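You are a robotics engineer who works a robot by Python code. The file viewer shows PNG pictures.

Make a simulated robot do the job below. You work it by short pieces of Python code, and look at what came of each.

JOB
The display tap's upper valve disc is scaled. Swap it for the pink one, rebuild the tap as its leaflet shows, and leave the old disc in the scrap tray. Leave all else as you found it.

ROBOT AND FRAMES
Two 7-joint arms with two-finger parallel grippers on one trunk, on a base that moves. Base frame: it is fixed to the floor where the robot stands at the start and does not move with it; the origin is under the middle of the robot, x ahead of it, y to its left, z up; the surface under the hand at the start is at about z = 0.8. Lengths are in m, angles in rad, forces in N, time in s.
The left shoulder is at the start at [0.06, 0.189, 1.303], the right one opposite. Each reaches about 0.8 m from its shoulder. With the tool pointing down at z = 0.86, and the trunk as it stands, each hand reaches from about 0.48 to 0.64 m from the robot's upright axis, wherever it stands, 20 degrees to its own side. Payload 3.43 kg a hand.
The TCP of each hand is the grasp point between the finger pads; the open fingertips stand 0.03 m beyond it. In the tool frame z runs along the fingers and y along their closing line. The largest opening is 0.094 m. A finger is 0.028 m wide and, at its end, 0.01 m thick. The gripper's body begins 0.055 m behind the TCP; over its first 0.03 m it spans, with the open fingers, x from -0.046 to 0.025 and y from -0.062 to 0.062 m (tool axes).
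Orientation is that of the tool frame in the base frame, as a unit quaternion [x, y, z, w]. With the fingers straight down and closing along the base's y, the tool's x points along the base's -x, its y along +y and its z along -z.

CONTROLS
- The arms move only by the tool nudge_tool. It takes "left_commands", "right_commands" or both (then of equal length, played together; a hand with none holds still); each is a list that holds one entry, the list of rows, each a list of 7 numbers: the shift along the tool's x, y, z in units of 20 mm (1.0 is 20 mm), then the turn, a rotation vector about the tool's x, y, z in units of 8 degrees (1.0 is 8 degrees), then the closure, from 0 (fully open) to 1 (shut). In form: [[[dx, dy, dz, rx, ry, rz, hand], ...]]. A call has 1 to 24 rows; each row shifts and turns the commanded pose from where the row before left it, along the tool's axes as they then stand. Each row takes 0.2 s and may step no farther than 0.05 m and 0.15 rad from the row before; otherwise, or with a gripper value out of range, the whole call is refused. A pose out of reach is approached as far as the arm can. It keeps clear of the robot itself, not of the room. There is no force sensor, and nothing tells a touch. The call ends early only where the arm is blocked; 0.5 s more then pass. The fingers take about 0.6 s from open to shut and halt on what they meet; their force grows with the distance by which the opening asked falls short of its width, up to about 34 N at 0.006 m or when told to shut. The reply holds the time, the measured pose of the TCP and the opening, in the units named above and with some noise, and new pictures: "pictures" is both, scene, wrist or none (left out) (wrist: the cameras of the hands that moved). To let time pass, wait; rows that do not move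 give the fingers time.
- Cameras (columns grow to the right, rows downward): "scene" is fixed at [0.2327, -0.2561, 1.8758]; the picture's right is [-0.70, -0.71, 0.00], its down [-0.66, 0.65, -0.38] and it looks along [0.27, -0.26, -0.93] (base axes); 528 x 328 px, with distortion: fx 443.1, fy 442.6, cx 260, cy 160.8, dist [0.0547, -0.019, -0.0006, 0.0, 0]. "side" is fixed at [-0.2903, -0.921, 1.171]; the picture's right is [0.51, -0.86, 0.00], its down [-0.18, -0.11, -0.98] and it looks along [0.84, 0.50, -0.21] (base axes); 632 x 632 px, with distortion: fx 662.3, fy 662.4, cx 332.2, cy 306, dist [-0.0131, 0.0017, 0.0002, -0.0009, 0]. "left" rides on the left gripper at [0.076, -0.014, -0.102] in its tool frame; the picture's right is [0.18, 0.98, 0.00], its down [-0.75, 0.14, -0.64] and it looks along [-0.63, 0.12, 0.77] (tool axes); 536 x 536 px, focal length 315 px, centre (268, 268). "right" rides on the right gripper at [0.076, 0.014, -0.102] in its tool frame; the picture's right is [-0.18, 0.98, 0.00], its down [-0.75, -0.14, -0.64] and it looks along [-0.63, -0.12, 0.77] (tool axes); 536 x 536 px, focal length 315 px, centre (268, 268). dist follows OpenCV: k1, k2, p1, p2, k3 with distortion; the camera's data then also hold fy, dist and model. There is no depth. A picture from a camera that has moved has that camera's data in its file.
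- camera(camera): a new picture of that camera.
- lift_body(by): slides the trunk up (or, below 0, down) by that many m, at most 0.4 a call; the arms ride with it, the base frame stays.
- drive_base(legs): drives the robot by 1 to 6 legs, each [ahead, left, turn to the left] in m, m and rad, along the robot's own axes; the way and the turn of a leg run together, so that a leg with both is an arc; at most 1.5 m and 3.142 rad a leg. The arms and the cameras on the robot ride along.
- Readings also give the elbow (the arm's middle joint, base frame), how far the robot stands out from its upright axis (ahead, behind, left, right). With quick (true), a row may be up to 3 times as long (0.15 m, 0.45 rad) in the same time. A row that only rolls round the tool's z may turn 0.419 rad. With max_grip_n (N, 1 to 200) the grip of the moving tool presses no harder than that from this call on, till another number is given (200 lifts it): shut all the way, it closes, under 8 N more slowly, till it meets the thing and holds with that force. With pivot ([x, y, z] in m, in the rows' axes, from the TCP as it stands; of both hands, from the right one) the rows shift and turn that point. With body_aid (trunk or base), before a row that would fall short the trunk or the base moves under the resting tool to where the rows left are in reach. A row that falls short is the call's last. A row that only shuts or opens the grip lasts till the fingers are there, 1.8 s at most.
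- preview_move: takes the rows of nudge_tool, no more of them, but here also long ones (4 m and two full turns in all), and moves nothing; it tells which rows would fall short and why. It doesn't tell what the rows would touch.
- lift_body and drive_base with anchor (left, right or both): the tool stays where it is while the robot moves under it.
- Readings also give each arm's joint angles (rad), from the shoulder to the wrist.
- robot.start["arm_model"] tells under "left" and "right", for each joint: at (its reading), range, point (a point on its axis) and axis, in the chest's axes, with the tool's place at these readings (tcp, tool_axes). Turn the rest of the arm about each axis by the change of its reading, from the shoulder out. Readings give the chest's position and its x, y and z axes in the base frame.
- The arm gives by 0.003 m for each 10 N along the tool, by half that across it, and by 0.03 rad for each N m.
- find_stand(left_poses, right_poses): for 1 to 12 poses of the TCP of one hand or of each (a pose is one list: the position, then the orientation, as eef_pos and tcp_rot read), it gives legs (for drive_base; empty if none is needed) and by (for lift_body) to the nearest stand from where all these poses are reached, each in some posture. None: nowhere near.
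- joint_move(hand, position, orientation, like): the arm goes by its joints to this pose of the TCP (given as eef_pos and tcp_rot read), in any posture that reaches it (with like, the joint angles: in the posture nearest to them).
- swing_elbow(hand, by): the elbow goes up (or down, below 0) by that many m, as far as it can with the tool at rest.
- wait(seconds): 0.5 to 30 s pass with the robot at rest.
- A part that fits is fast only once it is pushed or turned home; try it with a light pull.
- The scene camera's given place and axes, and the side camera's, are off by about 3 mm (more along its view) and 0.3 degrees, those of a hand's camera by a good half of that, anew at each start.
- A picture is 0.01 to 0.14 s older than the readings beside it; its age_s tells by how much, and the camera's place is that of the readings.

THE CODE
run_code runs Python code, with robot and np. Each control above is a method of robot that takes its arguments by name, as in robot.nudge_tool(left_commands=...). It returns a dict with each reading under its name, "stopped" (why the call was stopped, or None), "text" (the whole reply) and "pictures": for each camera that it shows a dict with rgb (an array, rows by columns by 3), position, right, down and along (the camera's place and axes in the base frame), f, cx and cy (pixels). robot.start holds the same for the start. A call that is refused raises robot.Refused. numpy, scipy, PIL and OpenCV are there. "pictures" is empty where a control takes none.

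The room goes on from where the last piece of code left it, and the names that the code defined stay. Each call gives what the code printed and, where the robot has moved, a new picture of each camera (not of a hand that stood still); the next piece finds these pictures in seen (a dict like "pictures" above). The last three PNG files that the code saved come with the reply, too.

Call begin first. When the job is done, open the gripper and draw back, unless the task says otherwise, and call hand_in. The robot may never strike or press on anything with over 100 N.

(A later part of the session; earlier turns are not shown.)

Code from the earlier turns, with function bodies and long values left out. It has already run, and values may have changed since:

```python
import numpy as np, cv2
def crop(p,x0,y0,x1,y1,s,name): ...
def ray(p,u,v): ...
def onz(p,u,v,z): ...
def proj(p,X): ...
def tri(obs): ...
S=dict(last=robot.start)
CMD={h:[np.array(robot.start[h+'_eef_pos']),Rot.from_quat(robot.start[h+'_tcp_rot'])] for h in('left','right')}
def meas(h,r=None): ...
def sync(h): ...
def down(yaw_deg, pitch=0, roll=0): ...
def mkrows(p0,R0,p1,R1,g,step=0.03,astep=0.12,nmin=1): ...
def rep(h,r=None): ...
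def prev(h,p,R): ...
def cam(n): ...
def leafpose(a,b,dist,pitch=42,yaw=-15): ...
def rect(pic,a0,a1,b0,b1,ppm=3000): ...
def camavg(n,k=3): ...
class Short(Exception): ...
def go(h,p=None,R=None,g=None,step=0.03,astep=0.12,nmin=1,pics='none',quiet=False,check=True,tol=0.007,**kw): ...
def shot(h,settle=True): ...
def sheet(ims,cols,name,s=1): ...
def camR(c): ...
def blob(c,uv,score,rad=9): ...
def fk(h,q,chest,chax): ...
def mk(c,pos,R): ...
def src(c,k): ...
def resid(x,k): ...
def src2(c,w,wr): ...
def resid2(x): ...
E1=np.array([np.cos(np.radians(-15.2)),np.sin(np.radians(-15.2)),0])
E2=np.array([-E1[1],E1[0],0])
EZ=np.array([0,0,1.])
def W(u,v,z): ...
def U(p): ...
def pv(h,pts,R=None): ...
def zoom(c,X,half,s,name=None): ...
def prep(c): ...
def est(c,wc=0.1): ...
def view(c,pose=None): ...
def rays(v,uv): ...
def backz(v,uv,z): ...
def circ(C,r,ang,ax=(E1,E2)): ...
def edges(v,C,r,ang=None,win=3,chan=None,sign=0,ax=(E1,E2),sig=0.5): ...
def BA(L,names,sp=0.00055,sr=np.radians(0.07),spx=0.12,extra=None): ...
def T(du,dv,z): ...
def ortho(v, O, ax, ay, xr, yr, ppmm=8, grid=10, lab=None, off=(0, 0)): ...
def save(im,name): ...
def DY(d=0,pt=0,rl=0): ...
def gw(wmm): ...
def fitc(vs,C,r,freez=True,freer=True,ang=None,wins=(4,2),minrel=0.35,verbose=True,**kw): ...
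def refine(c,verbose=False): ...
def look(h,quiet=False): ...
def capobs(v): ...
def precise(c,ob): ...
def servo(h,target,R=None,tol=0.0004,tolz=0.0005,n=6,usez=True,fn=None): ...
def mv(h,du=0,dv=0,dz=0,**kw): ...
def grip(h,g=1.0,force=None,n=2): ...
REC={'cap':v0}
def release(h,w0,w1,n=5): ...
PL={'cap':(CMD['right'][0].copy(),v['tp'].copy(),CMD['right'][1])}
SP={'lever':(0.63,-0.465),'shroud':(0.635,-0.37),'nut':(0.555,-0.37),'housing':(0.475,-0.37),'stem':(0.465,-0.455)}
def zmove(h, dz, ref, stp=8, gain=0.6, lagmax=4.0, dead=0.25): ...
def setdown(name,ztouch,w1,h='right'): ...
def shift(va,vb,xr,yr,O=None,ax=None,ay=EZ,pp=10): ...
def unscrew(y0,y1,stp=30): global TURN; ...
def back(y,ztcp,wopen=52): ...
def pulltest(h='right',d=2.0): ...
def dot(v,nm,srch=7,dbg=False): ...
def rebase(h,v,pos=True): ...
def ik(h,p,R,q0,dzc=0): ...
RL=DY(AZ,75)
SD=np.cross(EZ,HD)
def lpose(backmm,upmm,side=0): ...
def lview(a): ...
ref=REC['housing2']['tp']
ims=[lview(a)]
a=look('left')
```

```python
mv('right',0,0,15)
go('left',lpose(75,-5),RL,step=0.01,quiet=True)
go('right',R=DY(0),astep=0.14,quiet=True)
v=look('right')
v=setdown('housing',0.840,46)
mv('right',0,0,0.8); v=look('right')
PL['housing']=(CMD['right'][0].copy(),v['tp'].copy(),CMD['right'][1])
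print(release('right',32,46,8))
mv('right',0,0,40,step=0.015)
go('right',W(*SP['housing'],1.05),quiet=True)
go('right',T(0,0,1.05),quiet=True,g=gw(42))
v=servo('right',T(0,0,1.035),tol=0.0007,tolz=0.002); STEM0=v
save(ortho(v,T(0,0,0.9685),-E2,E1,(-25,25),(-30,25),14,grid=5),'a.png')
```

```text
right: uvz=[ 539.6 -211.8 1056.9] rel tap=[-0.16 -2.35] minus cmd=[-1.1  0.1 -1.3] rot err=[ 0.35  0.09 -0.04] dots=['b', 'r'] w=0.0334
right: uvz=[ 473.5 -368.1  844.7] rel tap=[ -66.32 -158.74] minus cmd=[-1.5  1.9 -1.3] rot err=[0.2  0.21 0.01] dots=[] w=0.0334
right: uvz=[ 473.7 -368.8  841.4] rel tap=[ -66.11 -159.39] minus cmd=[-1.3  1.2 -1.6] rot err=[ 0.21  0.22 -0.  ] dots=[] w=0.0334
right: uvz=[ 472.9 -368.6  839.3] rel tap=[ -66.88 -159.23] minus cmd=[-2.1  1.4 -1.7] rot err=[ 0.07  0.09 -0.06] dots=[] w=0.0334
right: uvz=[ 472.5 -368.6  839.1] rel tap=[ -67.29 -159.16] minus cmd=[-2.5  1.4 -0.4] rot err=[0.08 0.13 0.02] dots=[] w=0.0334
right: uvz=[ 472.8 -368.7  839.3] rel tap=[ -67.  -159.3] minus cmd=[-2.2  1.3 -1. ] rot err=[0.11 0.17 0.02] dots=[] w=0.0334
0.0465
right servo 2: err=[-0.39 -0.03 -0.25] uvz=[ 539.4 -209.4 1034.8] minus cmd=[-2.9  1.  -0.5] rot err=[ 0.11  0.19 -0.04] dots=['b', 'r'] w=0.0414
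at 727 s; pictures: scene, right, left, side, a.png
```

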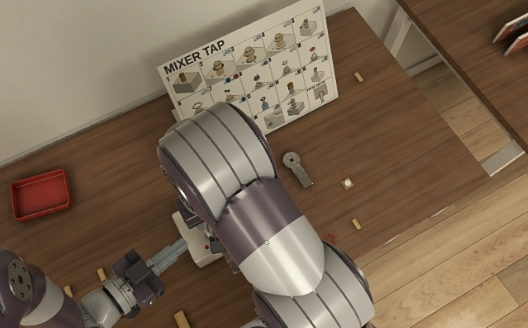

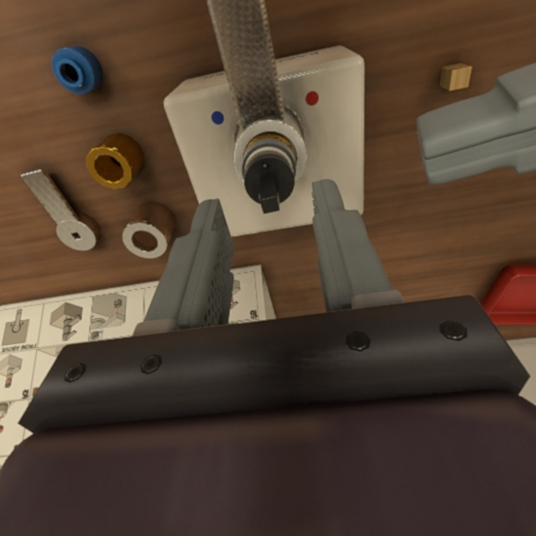

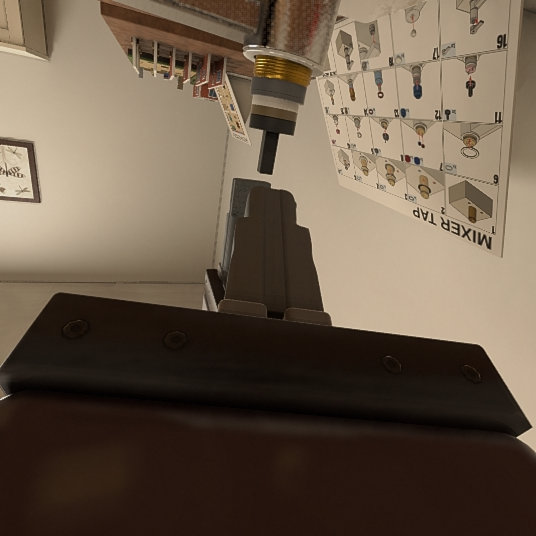

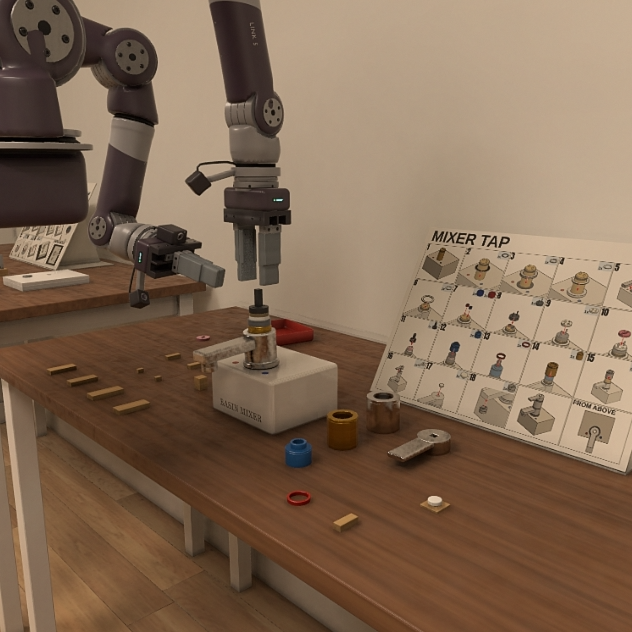

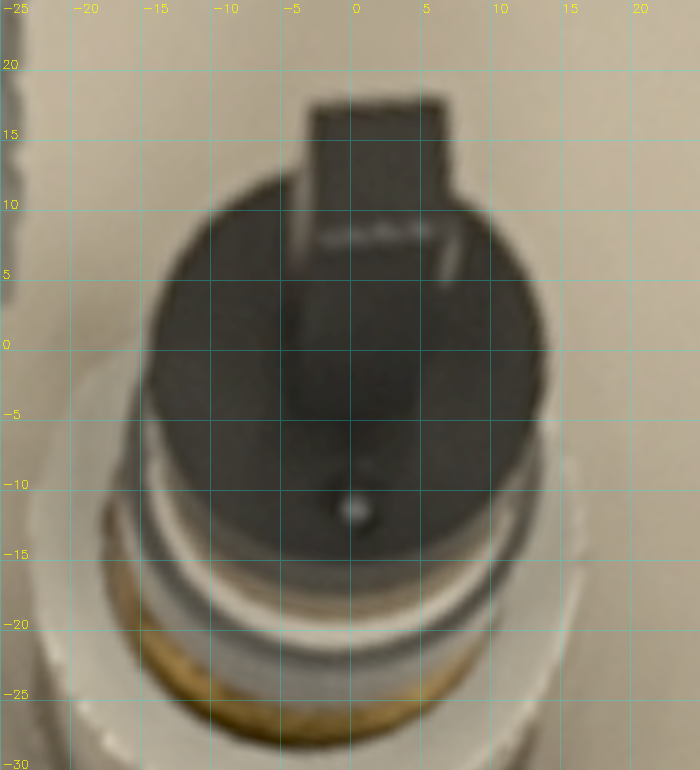

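```python
def lview(a,z=(934,1004),pp=7): return ortho(a,T(0,0,0),-SD,EZ,(-26,26),z,pp,grid=5)
go('right',R=DY(1.5),g=gw(22),quiet=True)
C_,r_=fitc([STEM0],T(0,0,0.9685),0.0143,freez=False,ang=np.radians(np.r_[40:105:5,255:320:5]),sign=1)
mv('right',0,0,-33,step=0.01)
v=servo('right',T(0,0.0001,1.001),tol=0.0003,tolz=0.0007,n=8)
print(grip('right',1.0,15,5))
REC['stem']=v=look('right'); a=look('left',True); ims=[lview(a)]
for dz in(1.5,1.5):
    mv('right',0,0,dz,step=0.002); v=look('right'); a=look('left',True); ims.append(lview(a))
sheet(ims,3,'a.png',1.4)
```

```text
circle [ 538.9 -209.2  968.5] rel tap [-0.9  0.2] r 14.29 mad 0.01 n 25
right servo 7: err=[ 1.03 -0.32  0.39] uvz=[ 540.8 -209.6 1001.4] minus cmd=[-1.6 -0.  -0.8] rot err=[ 0.24  0.46 -0.1 ] dots=['b', 'r'] w=0.0223
0.008
right: uvz=[ 540.7 -209.5 1001.4] rel tap=[ 0.91 -0.14] minus cmd=[-1.7  0.  -0.8] rot err=[ 0.11  0.3  -0.14] dots=['b', 'r'] w=0.008
right: uvz=[ 541.3 -210.2 1002.8] rel tap=[ 1.54 -0.77] minus cmd=[-1.1 -0.6 -0.9] rot err=[ 0.09  0.27 -0.13] dots=['b', 'r'] w=0.008
right: uvz=[ 541.6 -209.6 1004.5] rel tap=[ 1.81 -0.24] minus cmd=[-0.8 -0.1 -0.7] rot err=[ 0.08  0.29 -0.14] dots=['b', 'r'] w=0.008
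at 743 s; pictures: scene, right, side, a.png
```

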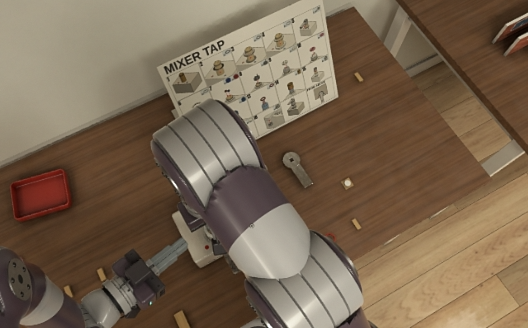

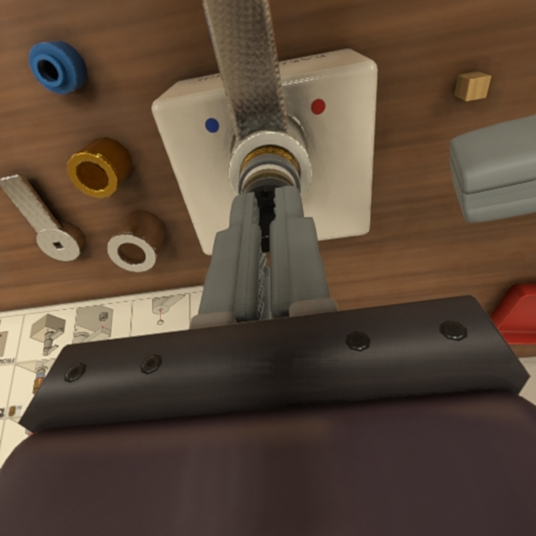

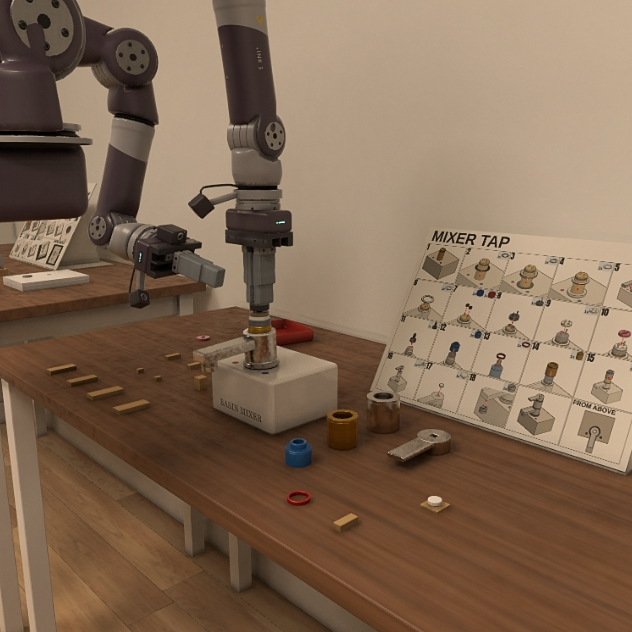

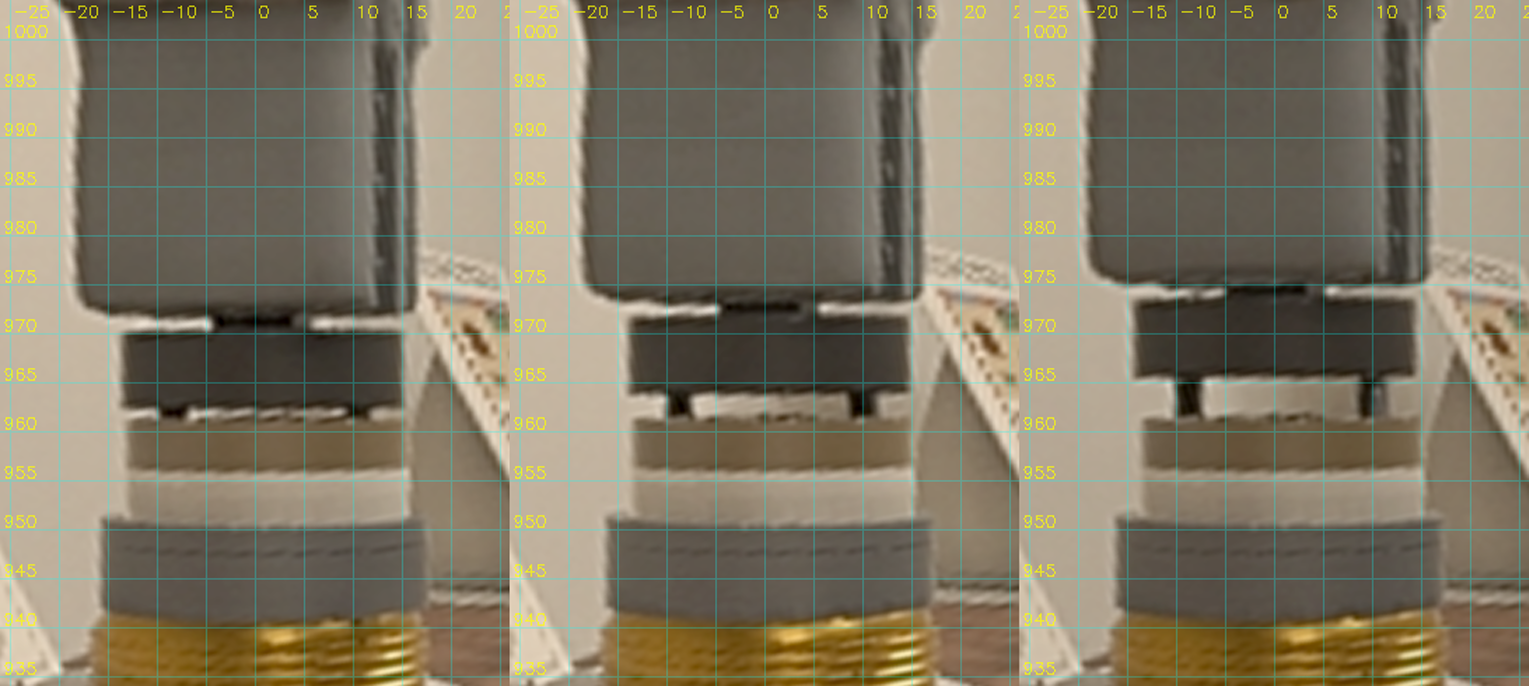

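```python
ref=REC['stem']['tp']
v=zmove('right',6,ref,stp=3)
a=look('left',True); ims=[lview(a)]; REC['stem_up']=(v,a)
v=zmove('right',12,ref,stp=6)
a=look('left',True); ims.append(lview(a)); PIN_L=a
sheet(ims,2,'a.png',1.8)
```

```text
z=1007.6 off=[-0.4  -0.21] minus cmd=[-1.6 -0.2 -0.6] rot=[ 0.11  0.25 -0.13] ['b', 'r'] w=0.008
  z=1011.1 off=[-0.31 -0.37] minus cmd=[-1.7 -0.3 -0.1] rot=[ 0.1   0.29 -0.13] ['b', 'r'] w=0.008
  z=1016.7 off=[-0.94  0.03] minus cmd=[-2.5 -0.2 -0.5] rot=[ 0.13  0.28 -0.15] ['b', 'r'] w=0.008
  z=1021.7 off=[ 1.19 -0.17] minus cmd=[-0.9 -0.4 -1.5] rot=[ 0.11  0.26 -0.14] ['b', 'r'] w=0.008
at 750 s; pictures: scene, right, side, a.png
```

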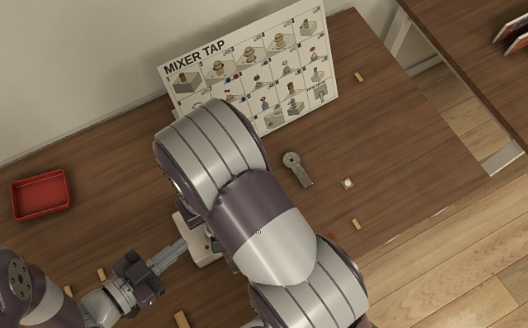

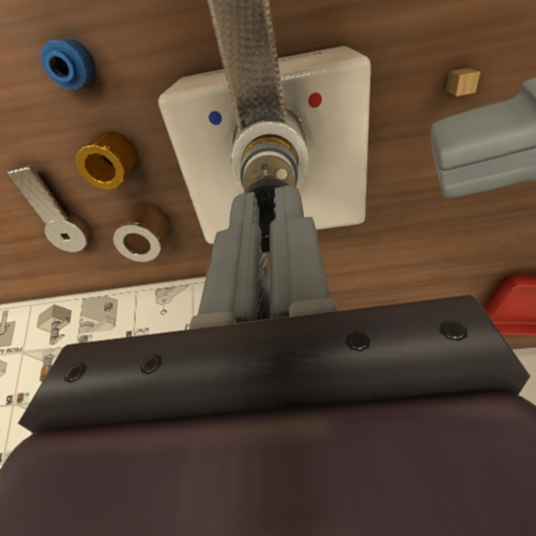

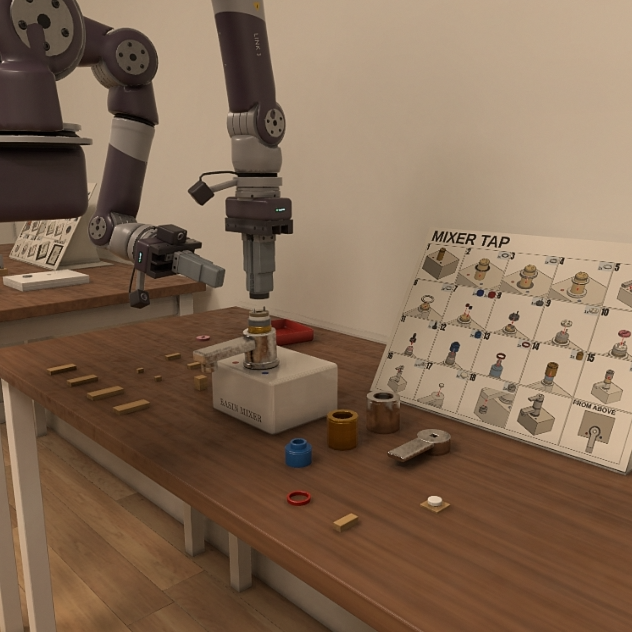

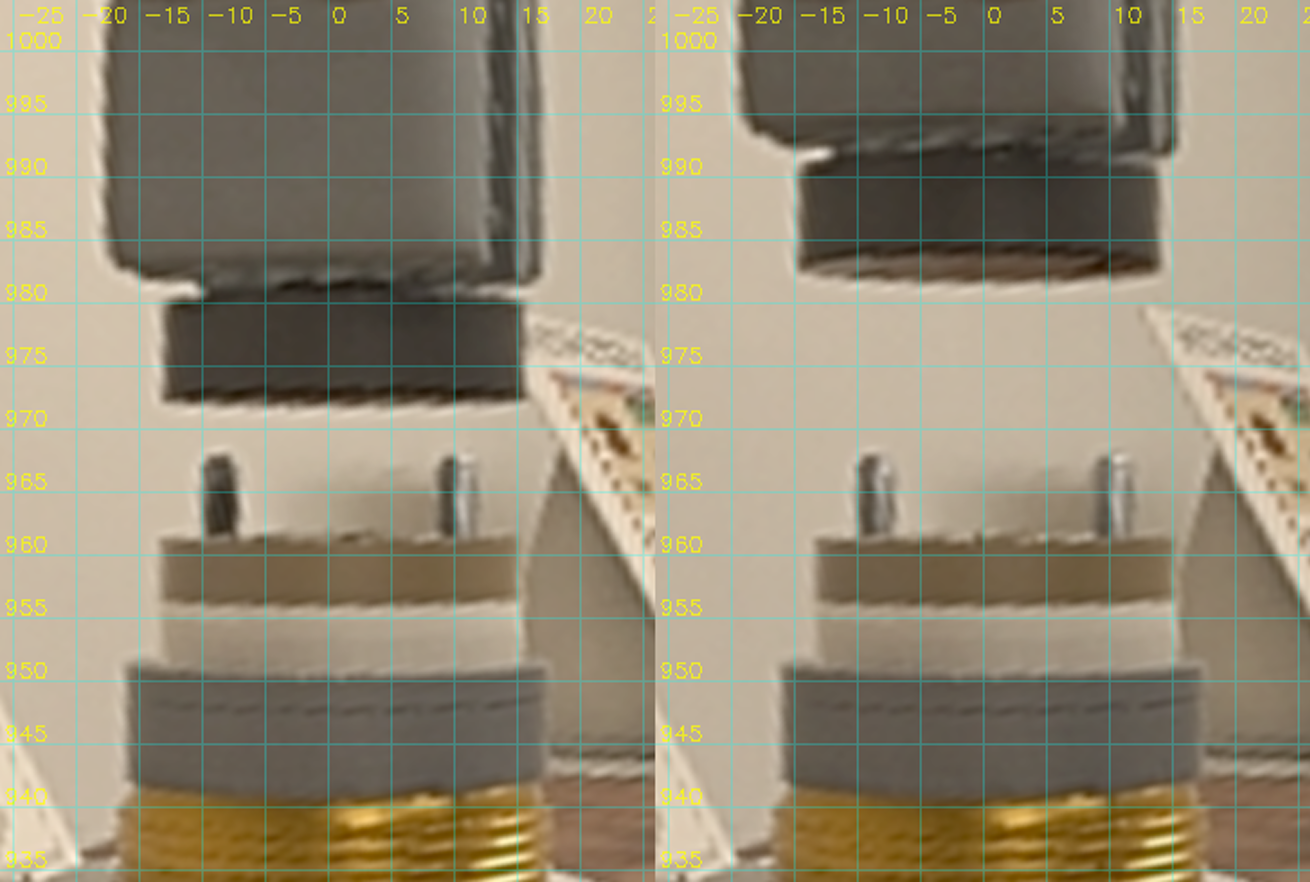

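```python
mv('right',0,0,25)
v=setdown('stem',0.8392,20)
mv('right',0,0,0.8); v=look('right')
PL['stem']=(CMD['right'][0].copy(),v['tp'].copy(),CMD['right'][1])
print(release('right',7,22,8))
mv('right',0,0,40,step=0.015); STEM_T=look('right')
go('right',W(*SP['stem'],1.04),quiet=True)
go('right',T(0,0,1.04),DY(0),quiet=True,g=gw(42))
mv('right',0,0,-25,step=0.01)
v=servo('right',T(0,0,1.01),tol=0.0007,tolz=0.002); OLD0=v
save(ortho(v,T(0,0,0.961),-E2,E1,(-22,22),(-26,22),16,grid=5),'a.png')
```

```text
right: uvz=[ 471.8 -454.2  843.2] rel tap=[ -67.96 -244.85] minus cmd=[-3.2  0.8 -2. ] rot err=[ 0.15  0.32 -0.2 ] dots=[] w=0.008
right: uvz=[ 472.5 -454.5  839.6] rel tap=[ -67.27 -245.12] minus cmd=[-2.5  0.5 -2.6] rot err=[ 0.1   0.24 -0.19] dots=[] w=0.008
right: uvz=[ 472.4 -454.   839.2] rel tap=[ -67.4 -244.6] minus cmd=[-2.6  1.  -1. ] rot err=[ 0.12  0.25 -0.11] dots=[] w=0.008
right: uvz=[ 472.5 -454.   839.6] rel tap=[ -67.31 -244.64] minus cmd=[-2.5  1.   0.9] rot err=[ 0.05  0.16 -0.14] dots=[] w=0.008
right: uvz=[ 472.9 -454.1  839.4] rel tap=[ -66.86 -244.69] minus cmd=[-2.1  0.9 -0.1] rot err=[ 0.06  0.17 -0.14] dots=[] w=0.008
0.0218
right: uvz=[ 472.5 -454.7  876.6] rel tap=[ -67.28 -245.31] minus cmd=[-2.5  0.3 -2.9] rot err=[ 0.15  0.42 -0.22] dots=[] w=0.0217
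right servo 1: err=[-0.18  0.16 -0.09] uvz=[ 539.6 -209.2 1009.9] minus cmd=[-2.4 -0.4 -1.3] rot err=[ 0.32  0.27 -0.26] dots=['b', 'r'] w=0.0416
at 772 s; pictures: scene, right, side, a.png
```

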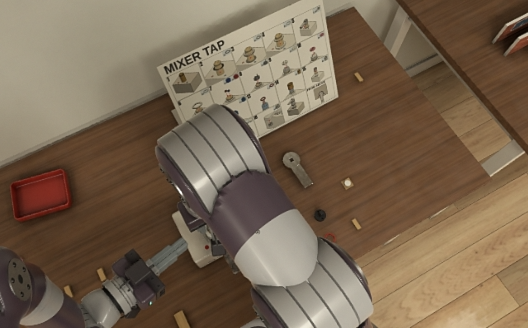

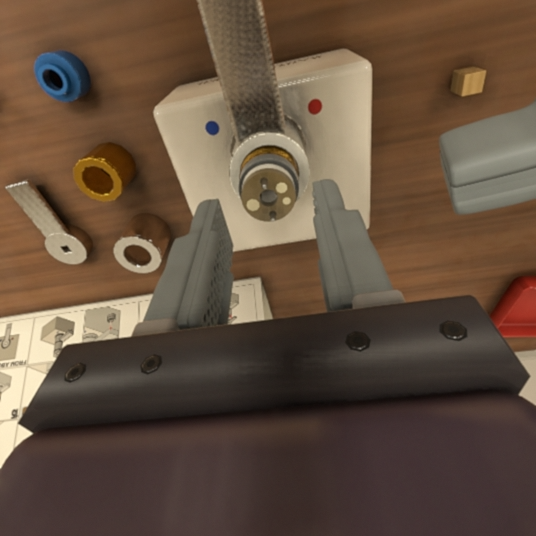

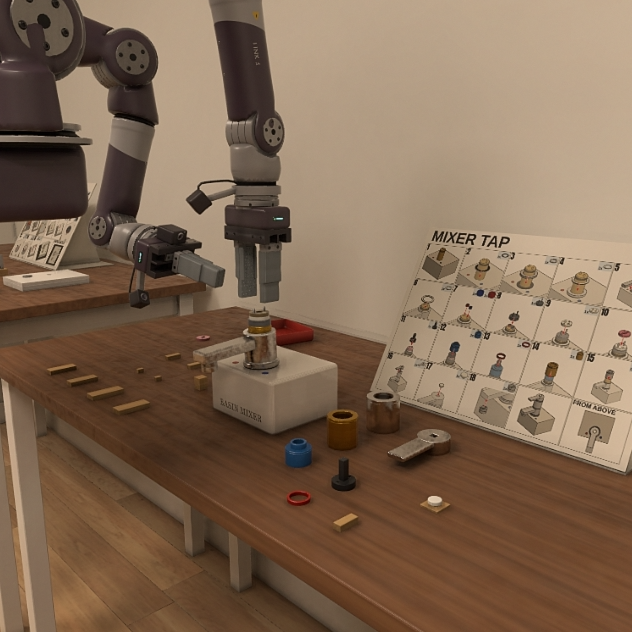

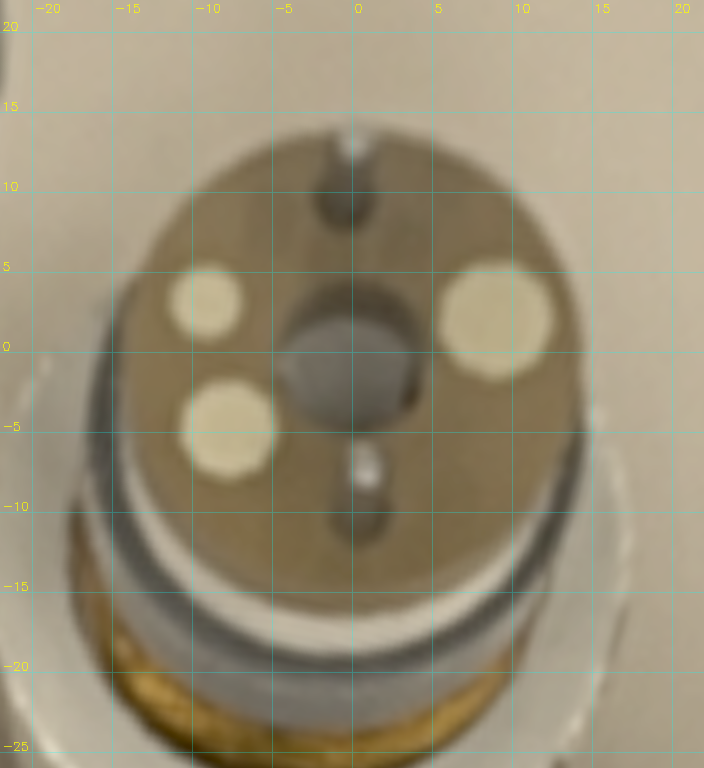

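```python
C_,r_=fitc([OLD0],T(0,0,0.961),0.0143,freez=False,ang=np.radians(np.r_[-80:80:5]),sign=1)
go('right',R=DY(2.5),quiet=True,g=gw(38))
mv('right',0,0,-21.5,step=0.008)
v=servo('right',T(-0.0003,0.0,0.9872),tol=0.0004,tolz=0.0003,n=10)
a=look('left',True)
save(lview(a,(935,985),16),'a.png')
```

```text
circle [ 539.43 -209.41  961.  ] rel tap [-0.37 -0.01] r 14.35 mad 0.03 n 31
right servo 4: err=[ 0.22  0.15 -0.27] uvz=[ 539.7 -209.3  986.9] minus cmd=[-1.5  0.4 -1.8] rot err=[ 0.37  0.34 -0.21] dots=['b', 'r'] w=0.0379
at 778 s; pictures: scene, right, side, a.png
```

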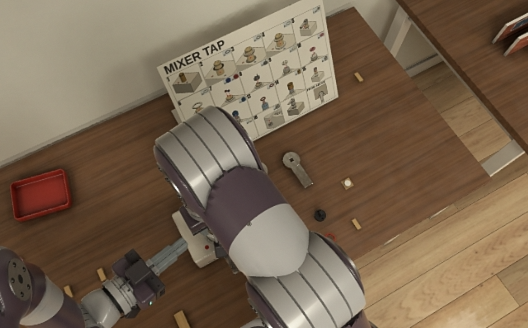

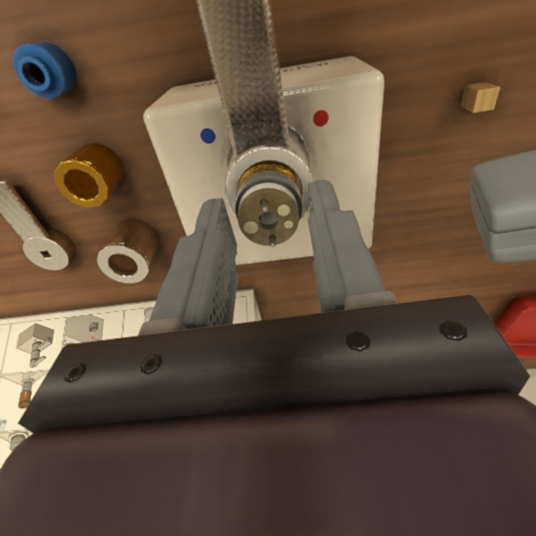

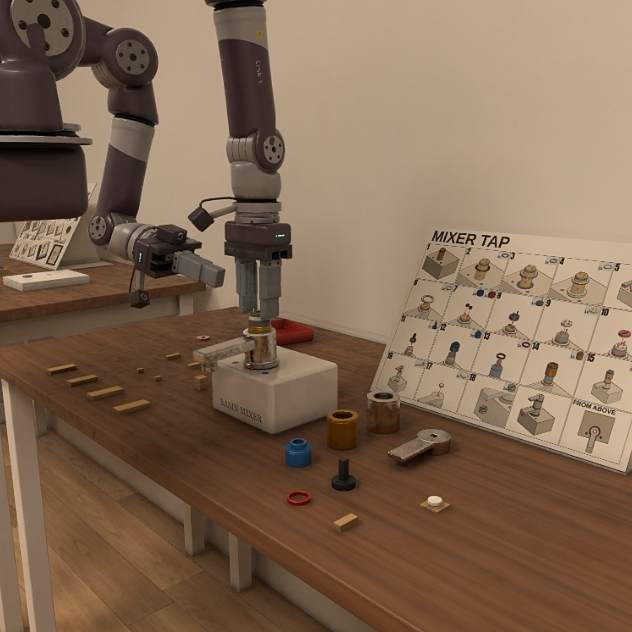

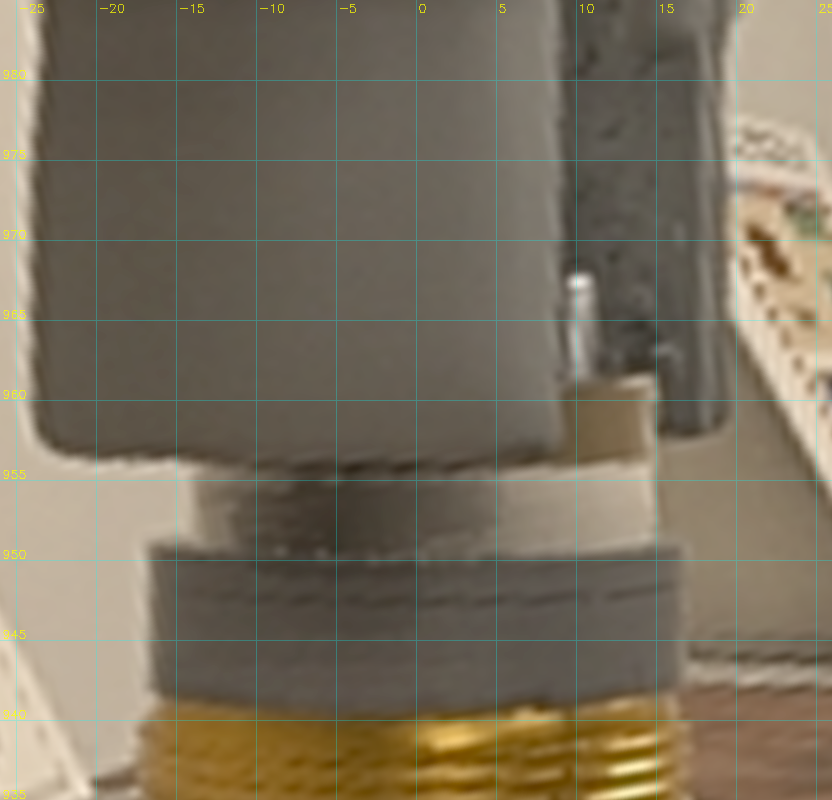

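```python
print(grip('right',1.0,12,6))
REC['old']=v=look('right'); a=look('left',True); ims=[lview(a,(935,985),10)]
ref=v['tp']
for i in range(2):
    v=zmove('right',1.7,ref,stp=2); a=look('left',True); ims.append(lview(a,(935,985),10))
sheet(ims,3,'a.png')
```

```text
0.028
right: uvz=[ 539.8 -208.6  987.4] rel tap=[-0.01  0.78] minus cmd=[-1.5  1.1 -1.3] rot err=[ 0.17  0.34 -0.19] dots=['b', 'r'] w=0.028
  z=988.6 off=[ 0.52 -1.03] minus cmd=[-1.   0.  -1.8] rot=[ 0.17  0.32 -0.15] ['b', 'r'] w=0.028
  z=990.7 off=[-0.2  -0.18] minus cmd=[-1.4  0.3 -1.4] rot=[ 0.17  0.35 -0.18] ['b', 'r'] w=0.028
at 785 s; pictures: scene, right, side, a.png
```

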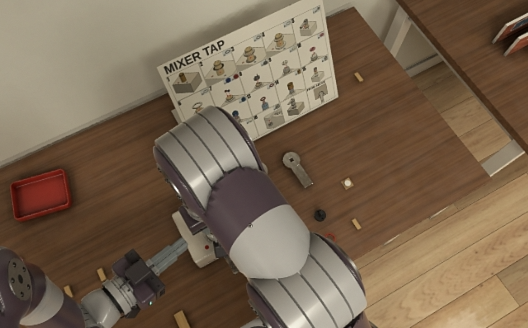

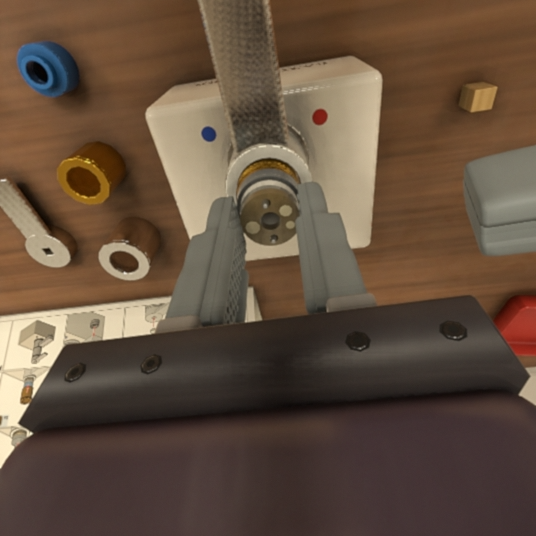

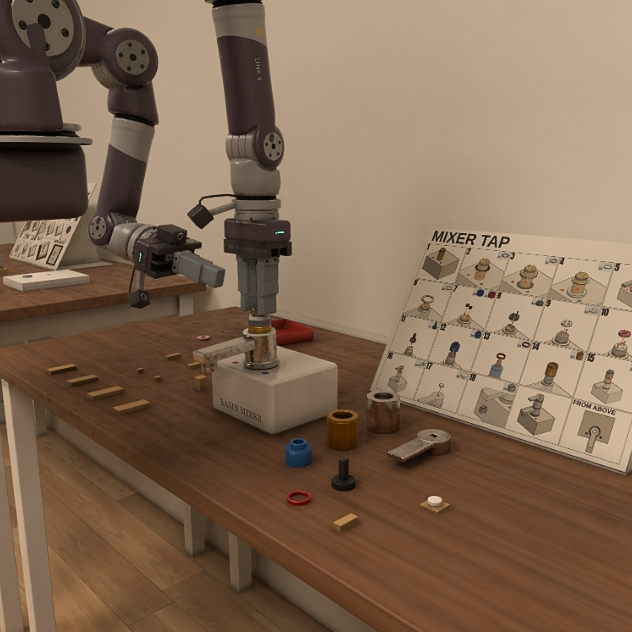

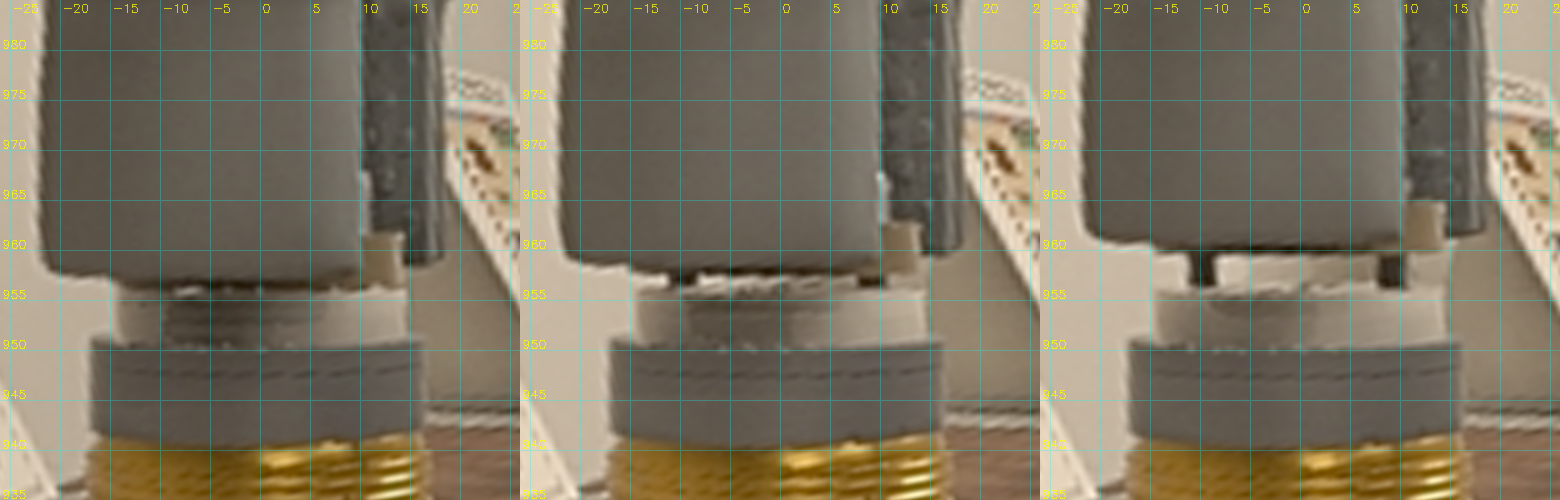

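```python
ims=[]
ref=T(0.0001,0.0003,0)
for i in range(4):
    v=zmove('right',2.7,ref,stp=3); a=look('left',True); ims.append(lview(a,(935,985),7))
REC['old_up']=(v,a)
sheet(ims,4,'a.png')
```

```text
z=993.5 off=[-0.91 -0.46] minus cmd=[-2.2 -0.3 -1.3] rot=[ 0.18  0.32 -0.19] ['b', 'r'] w=0.028
  z=996.7 off=[ 0.17 -0.53] minus cmd=[-1.6 -0.6 -0.8] rot=[ 0.14  0.35 -0.15] ['b', 'r'] w=0.028
  z=999.5 off=[0.89 0.68] minus cmd=[-0.9  0.3 -0.6] rot=[ 0.15  0.37 -0.18] ['b', 'r'] w=0.028
  z=1002.5 off=[-0.78  0.05] minus cmd=[-2.1  0.  -0.4] rot=[ 0.16  0.34 -0.2 ] ['b', 'r'] w=0.028
at 794 s; pictures: scene, right, side, a.png
```

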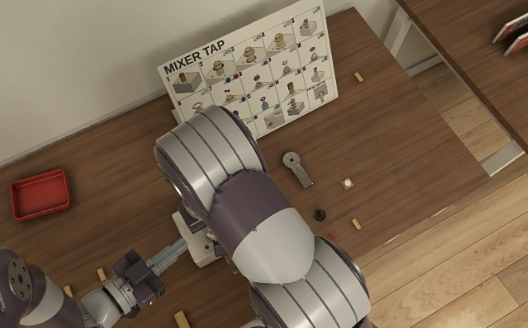

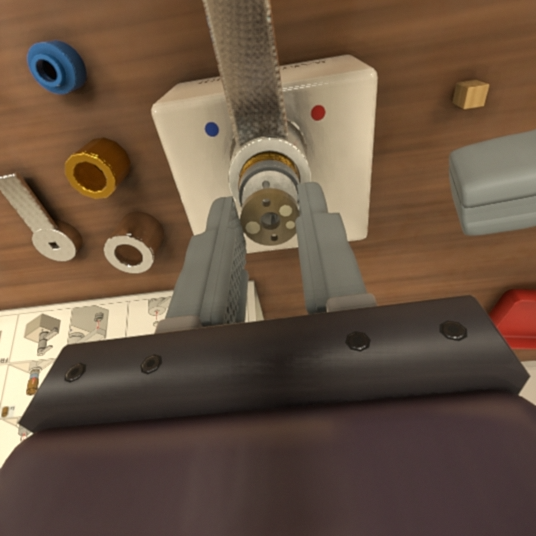

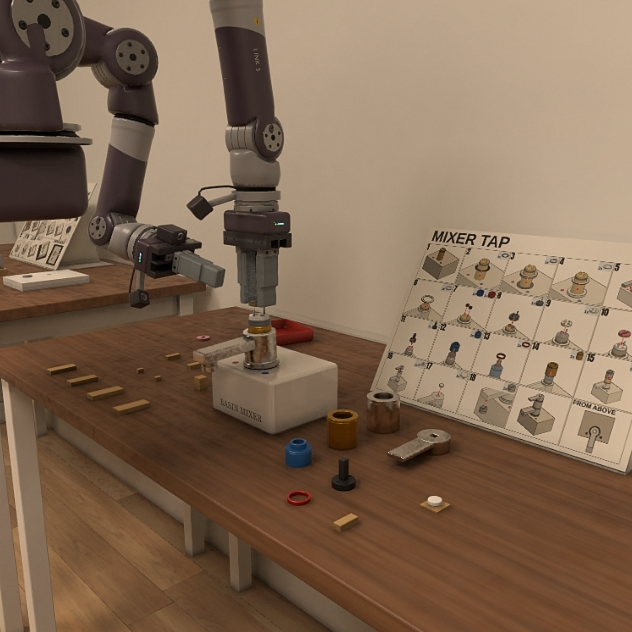

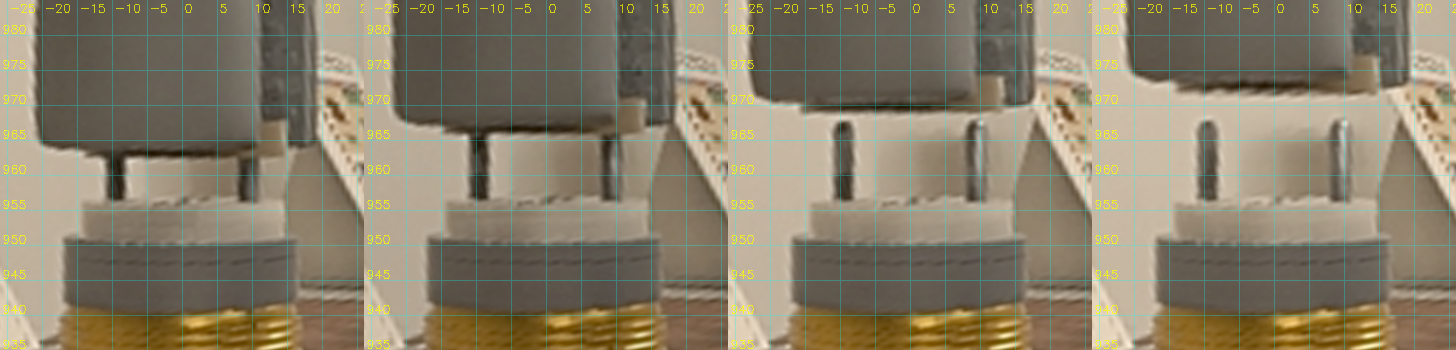

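```python
mv('right',0,0,40,step=0.015)
def left_up():
    go('left',lpose(90,10),RL,quiet=True)
    go('left',W(.54,-.04,1.035),DY(-50,75),quiet=True)
    go('left',W(.60,.015,1.05),DY(-15,75),quiet=True)
    go('left',W(.575,.05,1.08),DY(-15,0)); print(S['last']['left_joint angles'])
def left_flat(back=75,up=-5):
    go('left',W(.575,.03,1.08),DY(-15,0),g=1.0,quiet=True,max_grip_n=15)
    go('left',W(.60,.015,1.05),DY(-15,75),quiet=True)
    go('left',W(.54,-.04,1.035),DY(-50,75),quiet=True)
    go('left',lpose(90,10),RL,quiet=True)
    go('left',lpose(back,up),RL,step=0.01); print(S['last']['left_joint angles'])
left_up()
go('left',W(.58,.2,1.06),DY(0),g=gw(44))
SP['A']=(0.625,-0.045)
go('right',R=DY(0),quiet=True)
v=setdown('A',0.831,40)
```

```text
Traceback (most recent call last):
  File "code80", line 14, in <module>
    left_up()
    ~~~~~~~^^
  File "code80", line 7, in left_up
    go('left',W(.575,.05,1.08),DY(-15,0)); print(S['last']['left_joint angles'])
    ~~^^^^^^^^^^^^^^^^^^^^^^^^^^^^^^^^^^^
  File "code6", line 10, in go
    if 'every row is in reach' not in pr['text']: raise Short(pr['text'])
                                                  ^^^^^^^^^^^^^^^^^^^^^^^
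Short: left hand would fall short: row 6, 7 (row 6: the arm can't take that pose from this posture; short by 0.003 m and 0.07 rad; another posture of the arm reaches the last pose; with body_aid the robot looks for a place from which the rows are in reach)
at 798 s; pictures: scene, right, left, side
```

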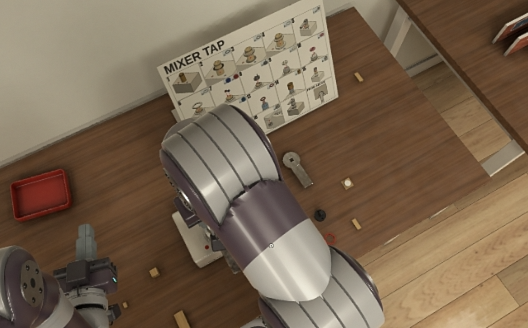

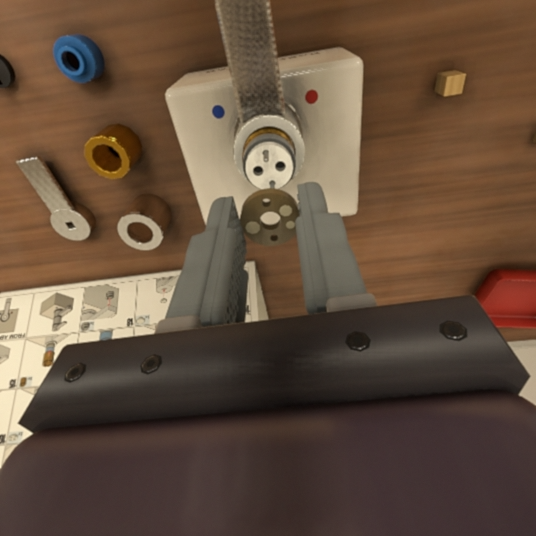

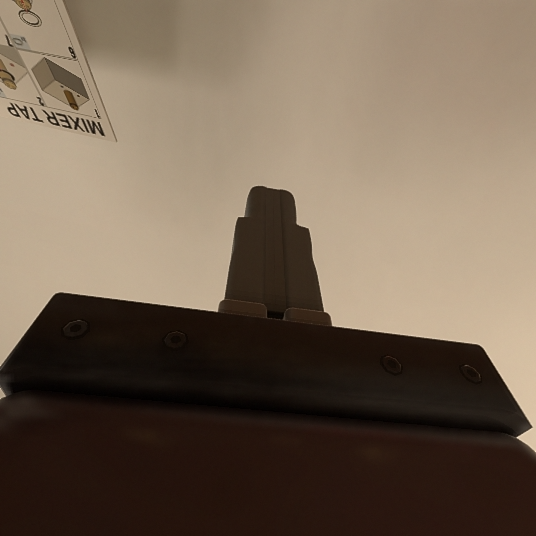

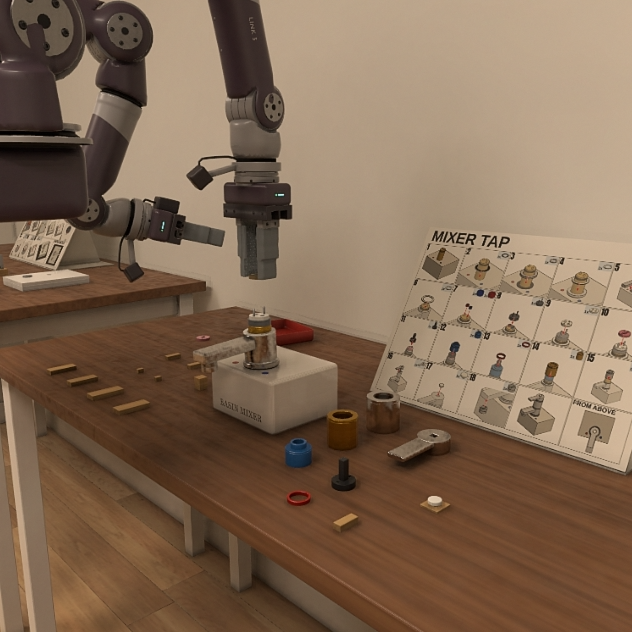

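```python
go('left',W(.575,.0217,1.08),DY(-15,0)); print(S['last']['left_joint angles'])
go('left',W(.58,.2,1.06),DY(0),g=gw(44))
SP['A']=(0.625,-0.045)
go('right',R=DY(0),quiet=True)
v=setdown('A',0.831,40)
```

```text
left t=800.7 pos=[ 0.5605 -0.1294  1.0819] err_mm=[-0.1  0.4  1.9] err_deg=[ 0.05 -0.25 -0.34] w=0.0 stop=None
[-0.269, 0.632, 0.143, 1.932, -0.005, 0.429, -0.002]
left t=802.4 pos=[0.6111 0.0425 1.06  ] err_mm=[-1.   1.6  0. ] err_deg=[-0.34  0.05 -0.  ] w=0.0437 stop=None
right: uvz=[624.4 -44.4 836.8] rel tap=[ 84.56 164.98] minus cmd=[-0.6  0.6 -0.2] rot err=[ 0.09  0.4  -0.33] dots=[] w=0.028
right: uvz=[624.  -44.8 833.1] rel tap=[ 84.2  164.58] minus cmd=[-1.   0.2 -0.9] rot err=[ 0.09  0.4  -0.33] dots=[] w=0.028
right: uvz=[623.4 -44.3 831. ] rel tap=[ 83.63 165.13] minus cmd=[-1.6  0.7 -1. ] rot err=[ 0.08  0.42 -0.35] dots=[] w=0.028
right: uvz=[624.  -43.9 830.8] rel tap=[ 84.23 165.45] minus cmd=[-1.   1.1  0.3] rot err=[ 0.11  0.42 -0.35] dots=[] w=0.028
at 812 s; pictures: scene, right, left, side
```

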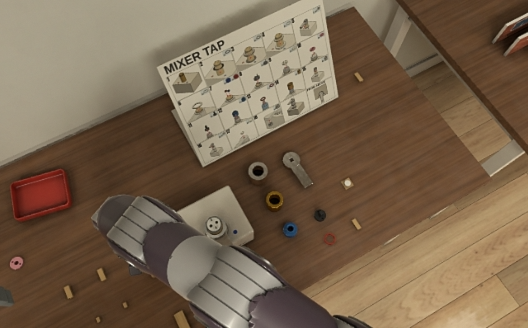

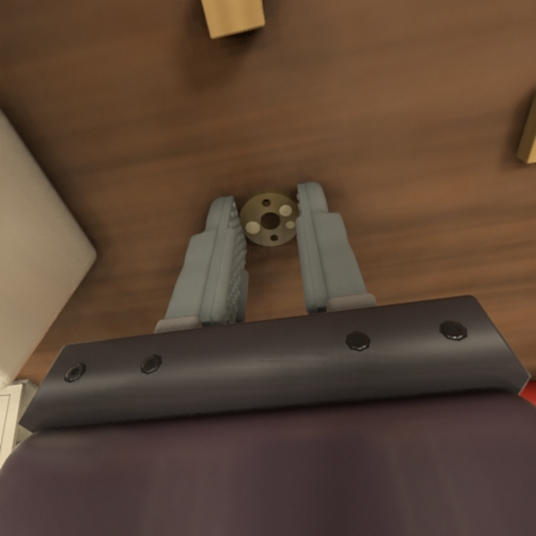

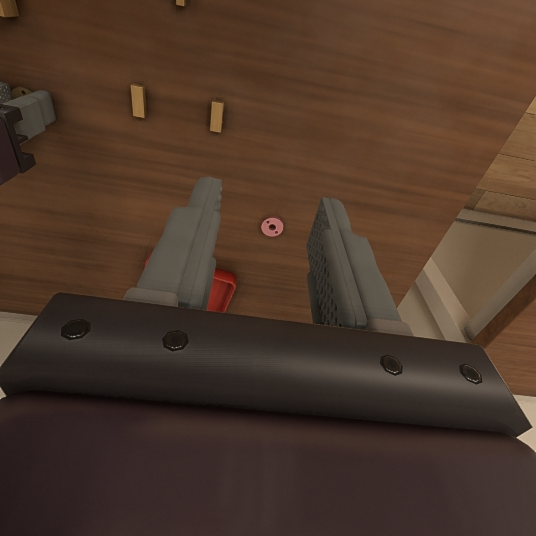

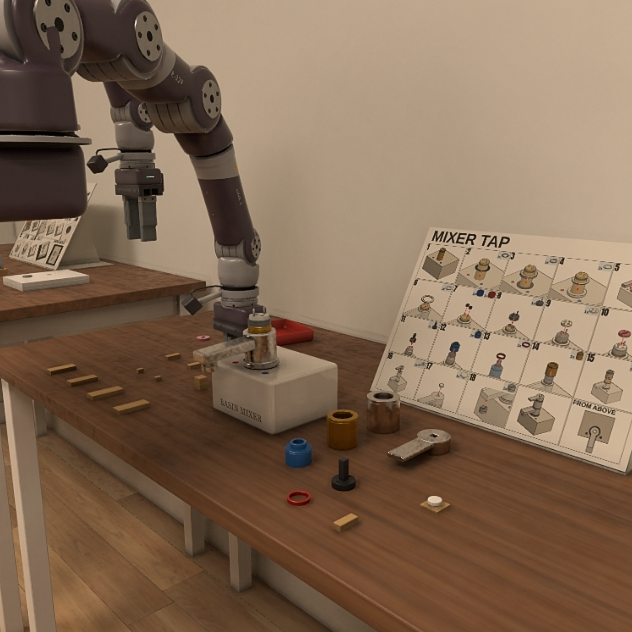

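```python
mv('right',0,0,1.0); v=look('right'); PL['A']=(CMD['right'][0].copy(),v['tp'].copy(),CMD['right'][1])
print(release('right',27,42,8))
mv('right',0,0,30,step=0.015)
go('right',W(*SP['A'],1.07),quiet=True)
go('right',W(.50,-.42,1.10),quiet=True)
go('left',W(.624,-.044,1.0),quiet=True)
go('left',W(.624,-.044,0.865),quiet=True)
a=look('left'); 
C_,r_=fitc([a],W(.624,-.044,0.805),0.0143,freez=False,ang=np.radians(np.r_[-100:100:5]),wins=(6,2))
save(ortho(a,C_,-E2,E1,(-25,25),(-25,25),12,grid=5),'a.png')
```

```text
right: uvz=[623.7 -43.8 830.7] rel tap=[ 83.89 165.57] minus cmd=[-1.3  1.2 -0.8] rot err=[ 0.08  0.41 -0.33] dots=[] w=0.0281
0.0419
left: uvz=[622.3 -43.4 865.1] rel tap=[ 82.52 166.04] minus cmd=[-1.7  0.6  0.1] rot err=[ 0.1   0.12 -0.11] dots=[] w=0.0437
circle [623.18 -43.67 805.  ] rel tap [ 83.38 165.73] r 14.46 mad 0.05 n 40
at 828 s; pictures: scene, right, left, side, a.png
```

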